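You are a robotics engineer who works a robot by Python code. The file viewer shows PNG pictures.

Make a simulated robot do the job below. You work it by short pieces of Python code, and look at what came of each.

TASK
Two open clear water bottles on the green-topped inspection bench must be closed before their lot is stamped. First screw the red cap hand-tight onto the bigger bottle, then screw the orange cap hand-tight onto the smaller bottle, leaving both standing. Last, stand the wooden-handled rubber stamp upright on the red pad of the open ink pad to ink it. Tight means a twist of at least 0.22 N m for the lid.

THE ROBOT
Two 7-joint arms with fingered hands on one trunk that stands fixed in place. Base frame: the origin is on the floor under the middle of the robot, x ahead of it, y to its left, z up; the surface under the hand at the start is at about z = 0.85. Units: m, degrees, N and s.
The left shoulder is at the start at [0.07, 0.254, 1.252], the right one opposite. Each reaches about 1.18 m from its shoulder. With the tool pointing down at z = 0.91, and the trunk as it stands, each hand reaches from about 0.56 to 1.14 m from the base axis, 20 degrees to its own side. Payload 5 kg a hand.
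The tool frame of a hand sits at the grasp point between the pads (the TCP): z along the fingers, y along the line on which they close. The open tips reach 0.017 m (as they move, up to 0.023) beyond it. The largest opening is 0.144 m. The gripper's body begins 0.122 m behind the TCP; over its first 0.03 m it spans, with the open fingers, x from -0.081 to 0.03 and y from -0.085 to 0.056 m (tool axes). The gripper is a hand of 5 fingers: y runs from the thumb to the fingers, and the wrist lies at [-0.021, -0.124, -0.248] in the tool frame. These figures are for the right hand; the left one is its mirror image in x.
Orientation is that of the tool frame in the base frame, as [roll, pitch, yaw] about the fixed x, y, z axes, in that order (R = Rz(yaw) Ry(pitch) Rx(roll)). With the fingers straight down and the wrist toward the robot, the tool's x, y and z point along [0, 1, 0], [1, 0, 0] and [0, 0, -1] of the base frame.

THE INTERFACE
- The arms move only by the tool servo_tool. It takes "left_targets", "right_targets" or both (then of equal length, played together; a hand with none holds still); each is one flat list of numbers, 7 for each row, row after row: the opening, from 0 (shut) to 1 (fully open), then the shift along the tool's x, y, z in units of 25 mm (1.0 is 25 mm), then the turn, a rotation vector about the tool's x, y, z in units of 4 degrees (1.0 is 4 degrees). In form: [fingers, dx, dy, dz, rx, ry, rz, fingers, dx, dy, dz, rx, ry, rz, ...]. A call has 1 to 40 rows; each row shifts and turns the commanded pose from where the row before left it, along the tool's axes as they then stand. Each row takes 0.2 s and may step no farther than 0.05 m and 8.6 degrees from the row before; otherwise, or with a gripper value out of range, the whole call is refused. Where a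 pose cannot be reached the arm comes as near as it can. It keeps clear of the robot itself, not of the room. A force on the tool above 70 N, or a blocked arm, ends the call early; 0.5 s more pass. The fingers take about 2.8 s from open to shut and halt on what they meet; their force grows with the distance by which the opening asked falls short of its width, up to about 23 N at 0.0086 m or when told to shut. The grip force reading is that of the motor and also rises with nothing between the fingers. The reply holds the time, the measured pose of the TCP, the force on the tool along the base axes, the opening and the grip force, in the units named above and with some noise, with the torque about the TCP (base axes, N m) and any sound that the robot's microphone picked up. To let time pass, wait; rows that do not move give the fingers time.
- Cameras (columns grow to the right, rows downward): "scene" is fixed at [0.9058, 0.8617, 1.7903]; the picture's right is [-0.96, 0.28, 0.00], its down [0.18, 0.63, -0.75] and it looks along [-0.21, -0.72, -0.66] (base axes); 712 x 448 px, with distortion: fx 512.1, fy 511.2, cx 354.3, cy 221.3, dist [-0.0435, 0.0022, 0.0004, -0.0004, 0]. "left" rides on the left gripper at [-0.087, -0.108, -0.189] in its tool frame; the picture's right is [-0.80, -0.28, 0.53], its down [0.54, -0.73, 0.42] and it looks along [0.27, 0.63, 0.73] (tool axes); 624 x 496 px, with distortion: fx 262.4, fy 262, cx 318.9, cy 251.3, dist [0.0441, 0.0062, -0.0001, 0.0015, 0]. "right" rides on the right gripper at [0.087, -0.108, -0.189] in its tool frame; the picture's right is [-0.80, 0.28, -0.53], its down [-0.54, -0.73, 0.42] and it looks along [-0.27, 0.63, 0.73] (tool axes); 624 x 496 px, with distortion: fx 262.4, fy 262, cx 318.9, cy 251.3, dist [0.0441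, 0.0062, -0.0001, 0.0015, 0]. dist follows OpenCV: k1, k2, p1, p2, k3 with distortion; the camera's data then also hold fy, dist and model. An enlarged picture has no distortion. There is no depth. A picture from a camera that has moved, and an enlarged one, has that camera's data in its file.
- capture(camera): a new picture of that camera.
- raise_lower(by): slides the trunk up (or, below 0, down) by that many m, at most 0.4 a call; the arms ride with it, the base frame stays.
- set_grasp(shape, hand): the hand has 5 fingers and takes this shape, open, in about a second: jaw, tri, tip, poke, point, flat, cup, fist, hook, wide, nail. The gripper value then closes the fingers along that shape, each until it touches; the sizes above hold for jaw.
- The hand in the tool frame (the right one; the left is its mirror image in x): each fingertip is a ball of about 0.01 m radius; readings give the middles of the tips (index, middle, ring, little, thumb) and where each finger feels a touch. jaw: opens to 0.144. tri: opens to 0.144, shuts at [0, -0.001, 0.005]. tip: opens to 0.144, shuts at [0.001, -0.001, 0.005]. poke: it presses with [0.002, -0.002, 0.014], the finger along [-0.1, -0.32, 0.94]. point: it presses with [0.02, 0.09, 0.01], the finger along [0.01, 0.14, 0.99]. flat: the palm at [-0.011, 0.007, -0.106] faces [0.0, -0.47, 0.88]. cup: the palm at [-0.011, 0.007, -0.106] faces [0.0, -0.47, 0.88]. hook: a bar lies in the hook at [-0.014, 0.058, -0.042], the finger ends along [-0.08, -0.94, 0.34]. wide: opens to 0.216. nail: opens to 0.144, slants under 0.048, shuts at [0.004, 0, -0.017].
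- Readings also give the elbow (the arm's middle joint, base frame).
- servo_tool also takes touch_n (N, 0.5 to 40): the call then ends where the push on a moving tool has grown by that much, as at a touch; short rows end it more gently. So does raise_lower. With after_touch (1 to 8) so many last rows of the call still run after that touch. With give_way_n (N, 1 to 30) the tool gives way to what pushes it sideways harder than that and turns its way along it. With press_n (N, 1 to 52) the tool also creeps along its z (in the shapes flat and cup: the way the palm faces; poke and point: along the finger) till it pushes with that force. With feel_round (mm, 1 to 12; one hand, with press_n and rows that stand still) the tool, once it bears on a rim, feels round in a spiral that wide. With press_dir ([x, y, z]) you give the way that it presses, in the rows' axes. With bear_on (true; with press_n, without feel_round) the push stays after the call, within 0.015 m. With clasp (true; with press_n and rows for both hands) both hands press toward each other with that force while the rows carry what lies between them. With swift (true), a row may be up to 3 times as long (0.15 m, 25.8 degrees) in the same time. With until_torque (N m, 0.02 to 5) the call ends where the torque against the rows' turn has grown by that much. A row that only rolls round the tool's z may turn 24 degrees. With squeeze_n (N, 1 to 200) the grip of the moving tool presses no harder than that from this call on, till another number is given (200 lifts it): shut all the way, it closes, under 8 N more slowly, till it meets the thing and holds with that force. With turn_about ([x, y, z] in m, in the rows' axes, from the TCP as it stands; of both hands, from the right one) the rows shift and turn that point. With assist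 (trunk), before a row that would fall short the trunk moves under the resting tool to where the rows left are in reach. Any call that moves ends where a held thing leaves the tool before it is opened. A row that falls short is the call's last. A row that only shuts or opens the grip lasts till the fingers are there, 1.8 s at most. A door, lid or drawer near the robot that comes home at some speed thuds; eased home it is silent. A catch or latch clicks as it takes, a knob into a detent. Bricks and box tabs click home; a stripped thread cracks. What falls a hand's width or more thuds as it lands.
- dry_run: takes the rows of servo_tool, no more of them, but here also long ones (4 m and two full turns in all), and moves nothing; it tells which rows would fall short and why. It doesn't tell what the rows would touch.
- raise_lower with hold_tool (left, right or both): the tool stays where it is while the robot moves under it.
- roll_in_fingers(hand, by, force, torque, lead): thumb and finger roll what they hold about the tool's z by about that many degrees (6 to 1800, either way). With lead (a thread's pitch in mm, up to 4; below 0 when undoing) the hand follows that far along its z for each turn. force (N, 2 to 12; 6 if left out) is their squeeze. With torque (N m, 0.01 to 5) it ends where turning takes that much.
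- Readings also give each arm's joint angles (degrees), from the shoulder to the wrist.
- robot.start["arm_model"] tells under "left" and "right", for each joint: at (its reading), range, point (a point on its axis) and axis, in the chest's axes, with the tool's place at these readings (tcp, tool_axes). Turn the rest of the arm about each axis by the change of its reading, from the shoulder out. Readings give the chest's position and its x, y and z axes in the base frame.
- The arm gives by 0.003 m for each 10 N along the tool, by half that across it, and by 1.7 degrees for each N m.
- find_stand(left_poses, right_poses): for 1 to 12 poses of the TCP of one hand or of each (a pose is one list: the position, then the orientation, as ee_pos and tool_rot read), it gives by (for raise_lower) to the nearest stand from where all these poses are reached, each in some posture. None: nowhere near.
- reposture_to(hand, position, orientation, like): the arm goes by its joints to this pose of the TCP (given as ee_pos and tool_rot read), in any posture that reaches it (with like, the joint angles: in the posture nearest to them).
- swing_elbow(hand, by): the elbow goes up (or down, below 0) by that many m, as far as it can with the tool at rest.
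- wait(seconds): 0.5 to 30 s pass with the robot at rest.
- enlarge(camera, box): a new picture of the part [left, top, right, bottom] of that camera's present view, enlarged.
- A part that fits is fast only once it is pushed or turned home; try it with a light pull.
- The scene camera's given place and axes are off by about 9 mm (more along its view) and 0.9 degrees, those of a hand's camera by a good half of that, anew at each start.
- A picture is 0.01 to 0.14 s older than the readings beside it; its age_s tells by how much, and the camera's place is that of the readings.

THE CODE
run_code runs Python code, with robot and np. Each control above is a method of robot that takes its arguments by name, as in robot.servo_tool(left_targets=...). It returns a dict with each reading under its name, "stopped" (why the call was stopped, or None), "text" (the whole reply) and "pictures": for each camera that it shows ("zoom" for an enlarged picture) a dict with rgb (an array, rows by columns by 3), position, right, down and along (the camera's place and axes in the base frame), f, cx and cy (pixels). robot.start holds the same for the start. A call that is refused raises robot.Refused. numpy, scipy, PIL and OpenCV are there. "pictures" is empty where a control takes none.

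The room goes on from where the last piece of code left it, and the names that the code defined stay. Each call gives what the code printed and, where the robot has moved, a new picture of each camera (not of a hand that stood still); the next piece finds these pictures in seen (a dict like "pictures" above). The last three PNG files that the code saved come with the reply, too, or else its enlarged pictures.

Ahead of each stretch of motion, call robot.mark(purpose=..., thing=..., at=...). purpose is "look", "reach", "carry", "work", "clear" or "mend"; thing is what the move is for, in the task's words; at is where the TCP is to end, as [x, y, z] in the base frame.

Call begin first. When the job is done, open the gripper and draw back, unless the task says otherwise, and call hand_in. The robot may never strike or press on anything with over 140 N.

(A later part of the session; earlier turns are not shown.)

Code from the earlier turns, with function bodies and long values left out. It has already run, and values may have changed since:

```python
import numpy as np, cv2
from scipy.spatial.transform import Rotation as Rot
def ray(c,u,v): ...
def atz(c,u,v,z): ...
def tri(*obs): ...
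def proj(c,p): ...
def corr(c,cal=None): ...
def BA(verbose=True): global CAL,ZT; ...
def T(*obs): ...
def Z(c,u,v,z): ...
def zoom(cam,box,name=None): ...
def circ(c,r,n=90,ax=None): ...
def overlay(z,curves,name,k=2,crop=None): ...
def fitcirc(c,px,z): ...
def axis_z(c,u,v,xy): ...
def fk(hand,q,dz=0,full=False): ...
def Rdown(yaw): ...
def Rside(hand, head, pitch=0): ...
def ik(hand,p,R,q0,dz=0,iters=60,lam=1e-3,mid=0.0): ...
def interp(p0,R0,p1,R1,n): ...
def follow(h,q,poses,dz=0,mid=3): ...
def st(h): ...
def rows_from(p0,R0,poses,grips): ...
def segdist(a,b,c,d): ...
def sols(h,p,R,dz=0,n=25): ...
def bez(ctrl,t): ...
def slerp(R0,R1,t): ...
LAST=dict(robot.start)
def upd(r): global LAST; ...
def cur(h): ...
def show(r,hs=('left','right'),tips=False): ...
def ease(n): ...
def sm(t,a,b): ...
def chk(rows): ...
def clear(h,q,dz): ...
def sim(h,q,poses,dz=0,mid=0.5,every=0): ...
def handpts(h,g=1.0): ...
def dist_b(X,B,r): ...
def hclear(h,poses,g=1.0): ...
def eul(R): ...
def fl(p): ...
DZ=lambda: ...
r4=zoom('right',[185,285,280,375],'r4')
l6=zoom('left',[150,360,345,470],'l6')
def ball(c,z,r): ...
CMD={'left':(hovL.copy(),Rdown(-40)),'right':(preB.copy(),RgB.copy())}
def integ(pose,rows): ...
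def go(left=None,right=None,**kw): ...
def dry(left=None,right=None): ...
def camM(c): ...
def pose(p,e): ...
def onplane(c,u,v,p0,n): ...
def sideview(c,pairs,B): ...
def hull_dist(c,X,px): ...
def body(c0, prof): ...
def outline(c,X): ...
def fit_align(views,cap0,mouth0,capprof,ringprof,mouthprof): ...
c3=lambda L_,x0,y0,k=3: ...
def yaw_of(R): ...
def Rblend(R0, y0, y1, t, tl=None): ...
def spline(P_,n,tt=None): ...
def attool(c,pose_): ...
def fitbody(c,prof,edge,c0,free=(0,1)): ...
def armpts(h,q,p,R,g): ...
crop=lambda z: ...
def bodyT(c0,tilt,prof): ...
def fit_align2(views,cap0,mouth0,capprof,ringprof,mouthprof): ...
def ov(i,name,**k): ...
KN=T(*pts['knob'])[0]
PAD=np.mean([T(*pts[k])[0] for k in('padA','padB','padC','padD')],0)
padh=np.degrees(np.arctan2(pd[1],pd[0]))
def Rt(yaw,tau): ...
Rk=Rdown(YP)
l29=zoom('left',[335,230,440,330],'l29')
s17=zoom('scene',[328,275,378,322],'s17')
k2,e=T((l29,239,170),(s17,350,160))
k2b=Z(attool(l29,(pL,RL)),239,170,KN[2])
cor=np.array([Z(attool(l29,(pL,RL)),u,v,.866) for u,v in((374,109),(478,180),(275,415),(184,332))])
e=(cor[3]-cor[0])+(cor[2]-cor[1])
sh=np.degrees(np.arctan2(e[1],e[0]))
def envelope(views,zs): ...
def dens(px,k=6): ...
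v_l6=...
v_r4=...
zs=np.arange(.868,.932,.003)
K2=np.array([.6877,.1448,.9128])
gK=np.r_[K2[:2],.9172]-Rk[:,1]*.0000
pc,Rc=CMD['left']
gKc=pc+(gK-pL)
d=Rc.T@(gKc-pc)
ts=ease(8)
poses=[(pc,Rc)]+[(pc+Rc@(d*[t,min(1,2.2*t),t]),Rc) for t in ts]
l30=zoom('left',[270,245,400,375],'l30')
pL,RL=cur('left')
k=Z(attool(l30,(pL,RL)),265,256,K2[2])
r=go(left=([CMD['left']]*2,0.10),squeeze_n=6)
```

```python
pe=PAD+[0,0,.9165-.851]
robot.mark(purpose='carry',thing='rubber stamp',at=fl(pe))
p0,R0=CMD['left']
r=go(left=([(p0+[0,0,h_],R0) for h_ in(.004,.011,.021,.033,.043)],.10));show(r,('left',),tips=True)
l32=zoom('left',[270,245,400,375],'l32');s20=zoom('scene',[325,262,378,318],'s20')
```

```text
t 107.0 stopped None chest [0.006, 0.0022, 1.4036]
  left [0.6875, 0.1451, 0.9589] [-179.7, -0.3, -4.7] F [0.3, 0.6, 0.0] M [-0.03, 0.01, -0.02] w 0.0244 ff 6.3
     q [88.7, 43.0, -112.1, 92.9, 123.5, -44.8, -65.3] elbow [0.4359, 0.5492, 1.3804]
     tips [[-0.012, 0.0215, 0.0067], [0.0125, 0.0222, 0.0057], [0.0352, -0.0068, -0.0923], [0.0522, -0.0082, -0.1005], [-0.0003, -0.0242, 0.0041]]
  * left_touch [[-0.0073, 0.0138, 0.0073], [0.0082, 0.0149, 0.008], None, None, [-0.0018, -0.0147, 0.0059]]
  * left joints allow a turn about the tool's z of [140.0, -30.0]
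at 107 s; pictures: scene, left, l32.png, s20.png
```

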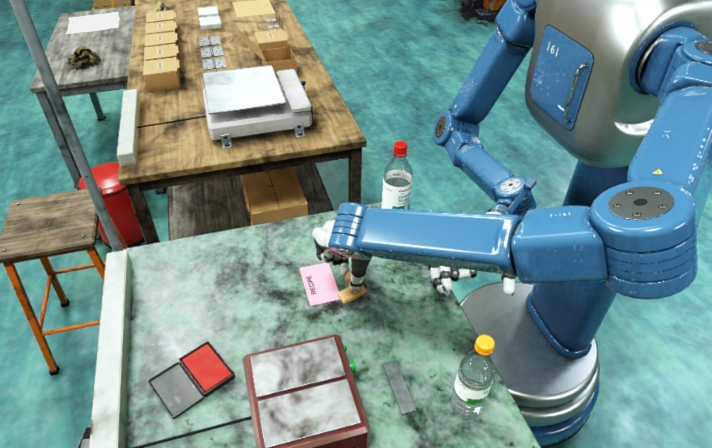

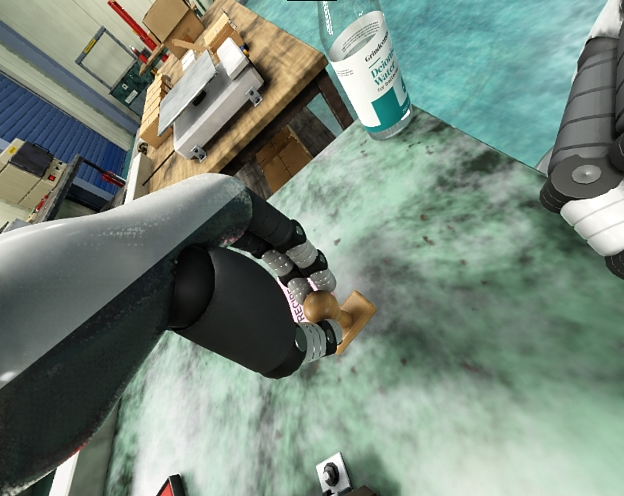

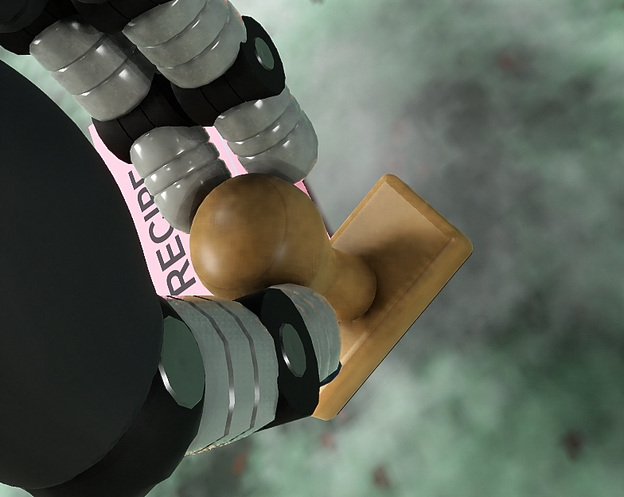

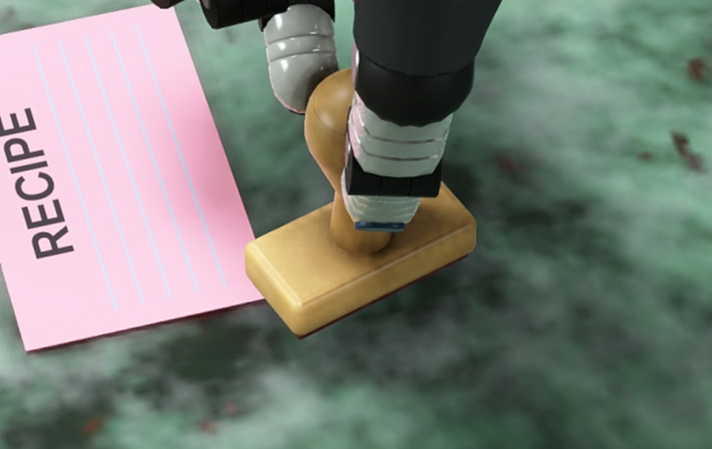

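```python
p0,R0=CMD['left'];turn=padh-16.0
hovP=np.r_[PAD[:2],.950]
ts=ease(22)
poses=[(bez([p0,p0+[.05,0,.05],[.92,.13,1.0],hovP+[-.005,-.03,.045],hovP],t),Rot.from_euler('z',turn*sm(t,.05,.92),degrees=True).as_matrix()@R0) for t in ts]
print(np.array([p for p,R in poses])[::2].round(3).tolist())
print(sim('left',LAST['left_joint angles'],poses+[(hovP-[0,0,.025],poses[-1][1])],DZ(),mid=.3,every=4))
rows=rows_from(p0,R0,poses+[(hovP-[0,0,.025],poses[-1][1])],.1);print(chk(rows))
t=robot.dry_run(left_targets=rows)['text'].split('\n')[0];print(t)
if t.startswith('every') and chk(rows)[2]<=8.6:
    r=go(left=(poses,.10));show(r,('left',),tips=True)
    l33=zoom('left',[260,230,450,410],'l33');s21=zoom('scene',[160,315,255,410],'s21')
```

```text
[[0.691, 0.144, 0.963], [0.708, 0.144, 0.973], [0.738, 0.143, 0.983], [0.782, 0.144, 0.991], [0.836, 0.148, 0.995], [0.892, 0.156, 0.995], [0.943, 0.168, 0.991], [0.983, 0.183, 0.984], [1.009, 0.198, 0.974], [1.022, 0.211, 0.963], [1.027, 0.219, 0.953]]
      [  88.   42. -111.   91.  124.  -46.  -67.] 0.0 [0.44 0.55 1.38] [np.float64(0.478), np.float64(0.235)]
      [  88.   41. -109.   87.  123.  -45.  -59.] 0.0 [0.44 0.54 1.38] [np.float64(0.499), np.float64(0.254)]
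      [  92.   36. -114.   79.  116.  -34.  -32.] 0.0 [0.47 0.5  1.4 ] [np.float64(0.523), np.float64(0.282)]
      [  98.   25. -130.   67.  102.  -24.   16.] 0.0 [0.51 0.43 1.44] [np.float64(0.533), np.float64(0.327)]
      [  95.   16. -135.   53.   93.  -29.   47.] 0.0 [0.53 0.36 1.42] [np.float64(0.526), np.float64(0.336)]
      [  91.   15. -131.   46.   90.  -32.   49.] 0.0 [0.53 0.35 1.39] [np.float64(0.521), np.float64(0.313)]
(array([  87.1346,   14.9197, -128.4682,   42.9125,   88.7511,  -31.8632,
         47.8747]), np.float64(0.0), array([0.478, 0.235]), array([0.53, 0.35, 1.36]))
(23, np.float64(0.0285), np.float64(8.59))
every row is in reach
t 112.5 stopped None chest [0.0071, 0.002, 1.4036]
  left [1.0295, 0.2231, 0.9523] [179.5, 0.1, 94.5] F [0.2, -0.3, 0.0] M [-0.02, -0.01, 0.03] w 0.0244 ff 6.4
     q [88.5, 19.0, -121.5, 49.1, 79.4, -35.8, 51.5] elbow [0.519, 0.3799, 1.3743]
     tips [[-0.012, 0.0215, 0.0067], [0.0125, 0.0222, 0.0057], [0.0352, -0.0068, -0.0923], [0.0522, -0.0082, -0.1005], [0.0009, -0.0233, 0.0041]]
  * left_touch [[-0.0083, 0.0158, 0.0067], [0.008, 0.0148, 0.007], None, None, [-0.0009, -0.0152, 0.0056]]
  * left joints allow a turn about the tool's z of [40.0, -50.0]
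at 112 s; pictures: scene, left, l33.png, s21.png
```

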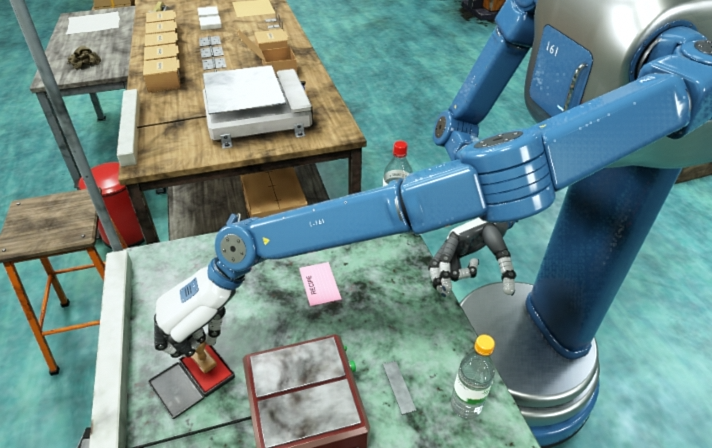

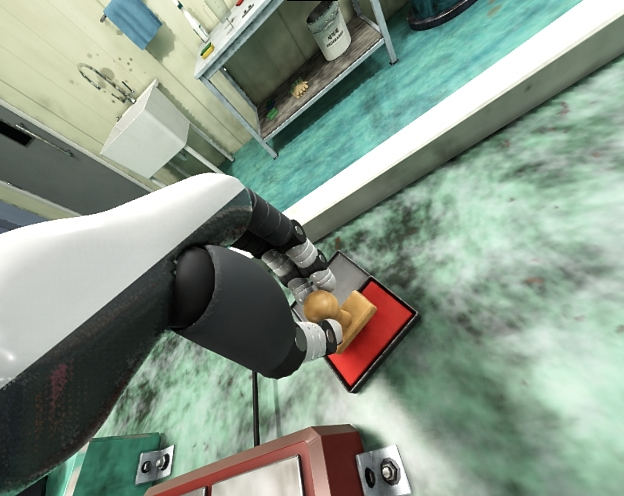

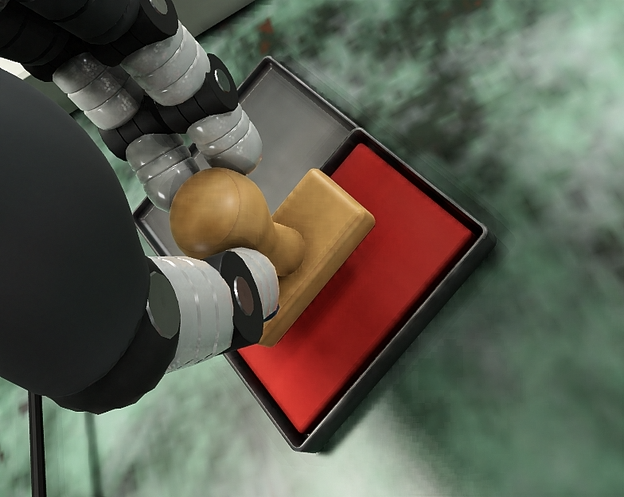

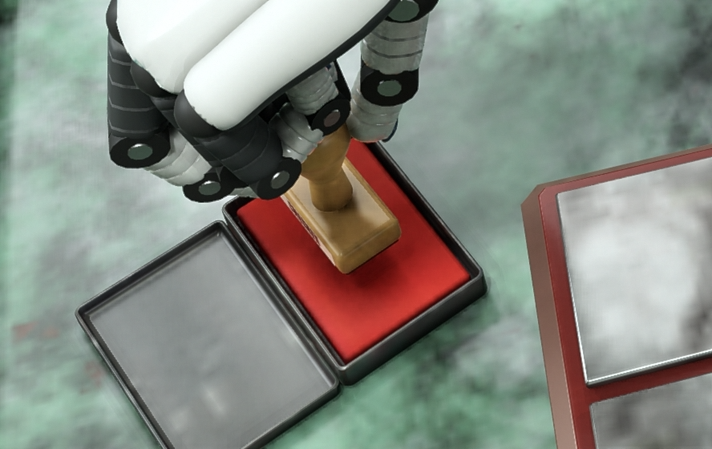

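```python
pL,RL=cur('left');c=attool(l33,(pL,RL))
pc_=np.array([Z(c,u,v,.8627) for u,v in((359,143),(474,233),(304,434))]);print(pc_);pm_=(pc_[0]+pc_[2])/2
print('pad mid',pm_,np.degrees(np.arctan2(*(pc_[2]-pc_[1])[[1,0]])))
zt_=pL[2]-(.9165-.866)
sc=np.array([Z(c,u,v,zt_) for u,v in((316,168),(362,210),(258,338))]);print(sc);sm_=(sc[0]+sc[2])/2
print('stamp mid',sm_,np.degrees(np.arctan2(*(sc[2]-sc[1])[[1,0]])),'knob',Z(c,218,213,pL[2]-.004),'neck foot',Z(c,279,250,zt_))
print('scene neck foot',Z(s21,331,195,zt_),'pad',[Z(s21,u,v,.8627) for u,v in((234,211),(471,277),(345,362))])
```

```text
[[1.0814 0.1917 0.8627]
 [1.0257 0.1638 0.8627]
 [0.9821 0.2529 0.8627]]
pad mid [1.0317 0.2223 0.8627] 116.06143748778194
[[1.0585 0.2015 0.9018]
 [1.0353 0.1905 0.9018]
 [1.0085 0.2428 0.9018]]
stamp mid [1.0335 0.2221 0.9018] 117.17387890334275 knob [1.0345 0.2231 0.9483] neck foot [1.0351 0.2255 0.9018]
scene neck foot [1.0293 0.2211 0.9018] pad [array([1.0774, 0.189 , 0.8627]), array([0.978 , 0.2525, 0.8627]), array([1.0343, 0.2792, 0.8627])]
at 112 s; pictures: none, as the robot has not moved
```

```python
p0,R0=CMD['left'];d=np.array([-.0018,-.0005,0])
hs=[.004,.008,.012,.015,.018,.020,.0215,.023,.0245,.026,.0275,.029,.0305]
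poses=[(p0+d*min(1,(i+1)/3)-[0,0,h_],R0) for i,h_ in enumerate(hs)]
r=go(left=(poses,.10),touch_n=2.5);show(r,('left',),tips=True)
l34=zoom('left',[260,230,450,410],'l34');s22=zoom('scene',[170,330,245,400],'s22')
```

```text
t 114.9 stopped stopped in row 10 (left hand): the force on the tool changed by as much as was asked; the commanded pose now lies on the row's line, as far along as the tool got chest [0.0071, 0.002, 1.4035]
  left [1.0274, 0.224, 0.9296] [179.7, 0.0, 94.6] F [-0.2, 0.6, 0.1] M [0.0, -0.01, 0.03] w 0.0234 ff 5.8
     q [86.4, 18.3, -120.8, 47.1, 78.7, -35.0, 51.1] elbow [0.5196, 0.3716, 1.356]
     tips [[-0.012, 0.0215, 0.0067], [0.0125, 0.0222, 0.0057], [0.0349, -0.0057, -0.0929], [0.0522, -0.0083, -0.1013], [0.0004, -0.0253, 0.0038]]
  * left_touch [[-0.0079, 0.0144, 0.0067], [0.0078, 0.0145, 0.0072], None, None, [-0.0005, -0.0155, 0.0058]]
  * left joints allow a turn about the tool's z of [20.0, -50.0]
  * stopped in row 10 (left hand) the force on the tool changed by as much as was asked; the commanded pose now lies on the row's line, as far along as the tool got
at 115 s; pictures: scene, left, l34.png, s22.png
```

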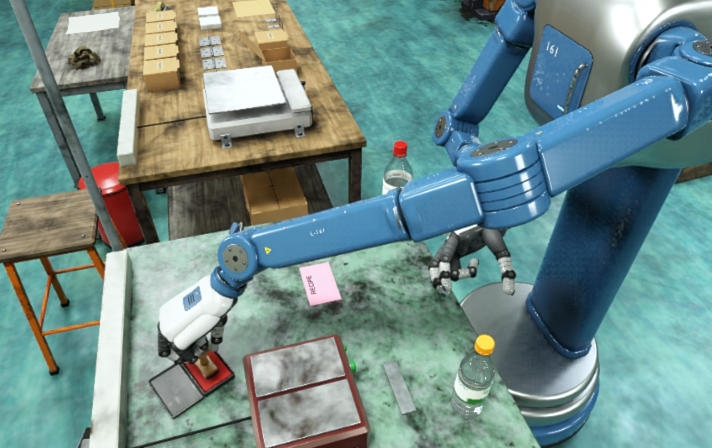

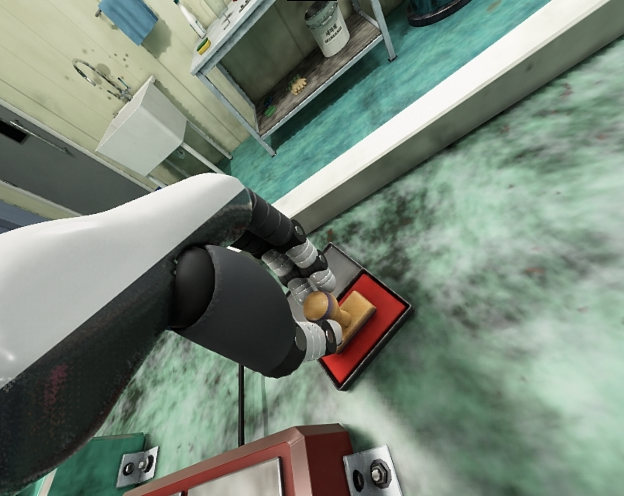

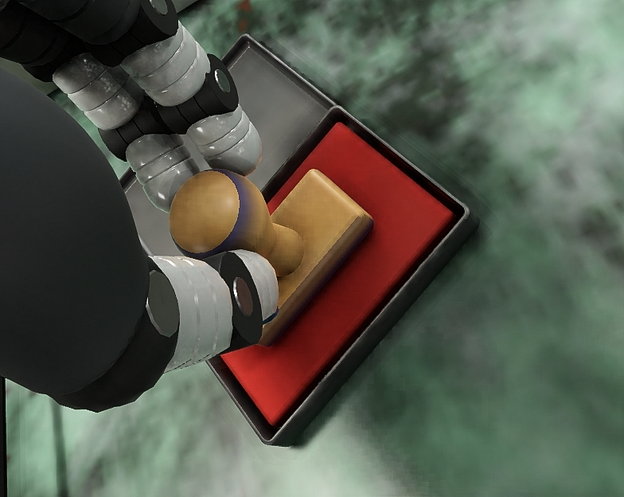

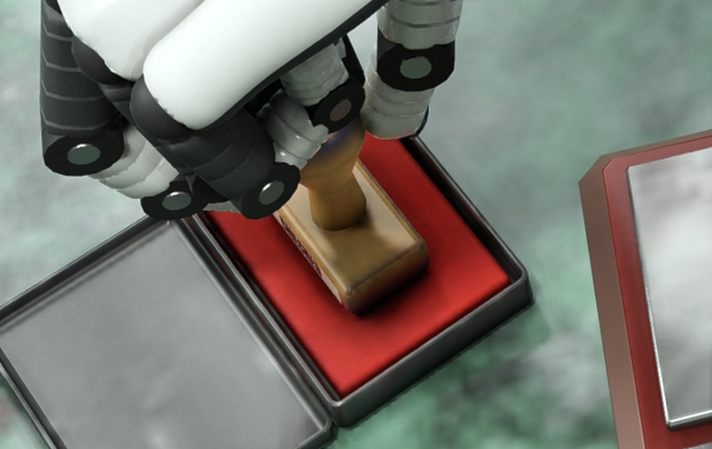

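```python
CMD['left']=(cur('left')[0],R0.copy());p0=CMD['left'][0]
end=p0+[-.10,-.02,.17]
robot.mark(purpose='clear',thing='rubber stamp',at=fl(end))
r=go(left=([CMD['left']],.42));show(r,('left',))
ts=ease(12)
poses=[(bez([p0,p0+[0,0,.09],p0+[-.02,0,.15],end],t),R0) for t in ts]
print(sim('left',LAST['left_joint angles'],poses,DZ(),mid=.3))
r=go(left=(poses,[.42]*3+[.5,.6,.7]+[.75]*6));show(r)
s23=zoom('scene',[140,320,260,425],'s23');s24=zoom('scene',[360,130,440,235],'s24');s25=zoom('scene',[435,325,520,425],'s25')
```

```text
t 117.0 stopped None chest [0.0071, 0.0019, 1.4036]
  left [1.0269, 0.2235, 0.9303] [179.6, 0.0, 94.6] F [0.5, 0.0, 0.0] M [-0.01, -0.01, -0.01] w 0.0596 ff 0.0
     q [86.3, 18.4, -120.9, 47.3, 78.5, -34.9, 51.4] elbow [0.5227, 0.373, 1.355]
  * left_mean force [0.12, 0.06, 0.05]
  * right_mean force [-0.1, -0.06, 0.03]
  * left joints allow a turn about the tool's z of [20.0, -50.0]
(array([ 101.4011,   32.0994, -116.0506,   80.0494,   68.4967,  -51.4364,
         65.4145]), np.float64(0.0), array([0.519, 0.284]), array([0.48, 0.48, 1.47]))
t 120.0 stopped None chest [0.0076, 0.0019, 1.4059]
  left [0.9256, 0.2026, 1.0989] [179.9, -0.2, 94.5] F [-0.1, 0.2, 0.1] M [0.0, 0.03, -0.02] w 0.1097 ff 0.1
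     q [105.4, 31.1, -122.1, 82.0, 70.0, -48.6, 68.6] elbow [0.4751, 0.4704, 1.5005]
  right [0.4572, 0.2759, 0.9935] [178.5, -74.7, 74.1] F [0.1, 0.9, -0.7] M [0.01, 0.03, 0.02] w 0.1074 ff 0.0
     q [16.7, 15.6, -80.0, 117.3, 134.5, 55.9, -35.7] elbow [0.2088, -0.3478, 0.9661]
  * left joints allow a turn about the tool's z of [100.0, -100.0]
at 120 s; pictures: scene, left, s23.png, s24.png, s25.png
```

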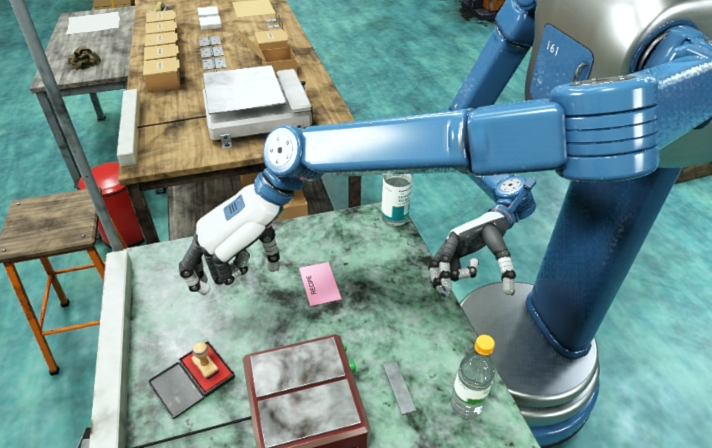

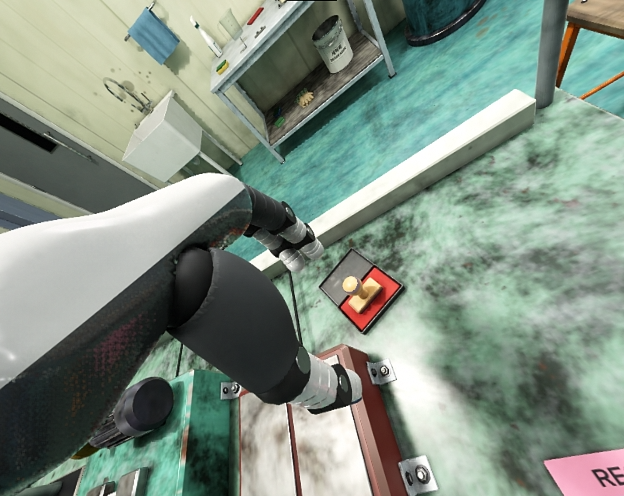

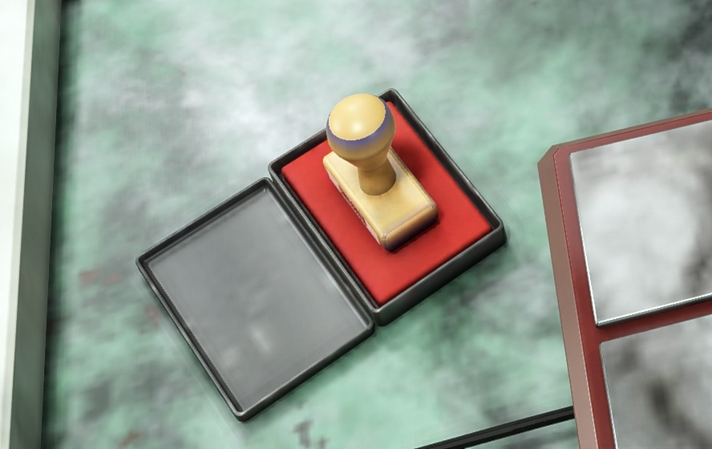

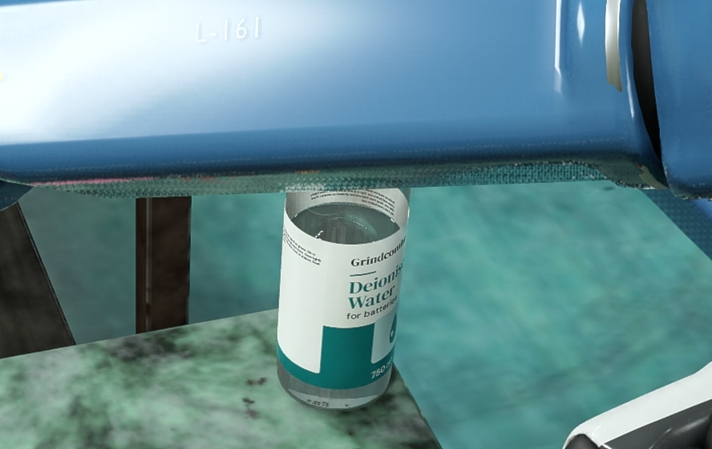

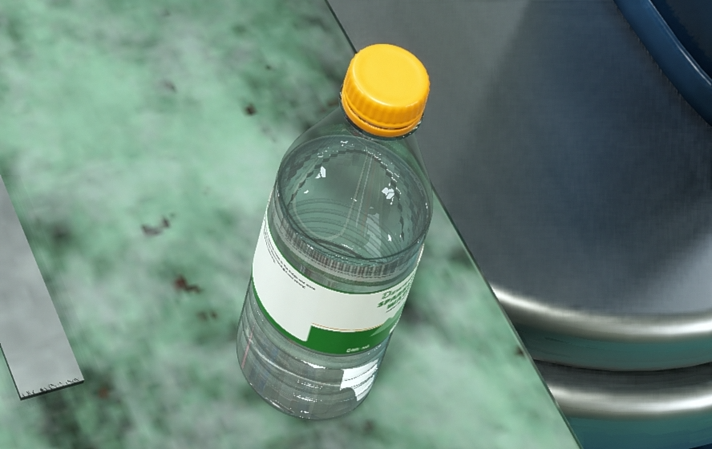

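Request:
hand_in()

```text
Handed in.
```

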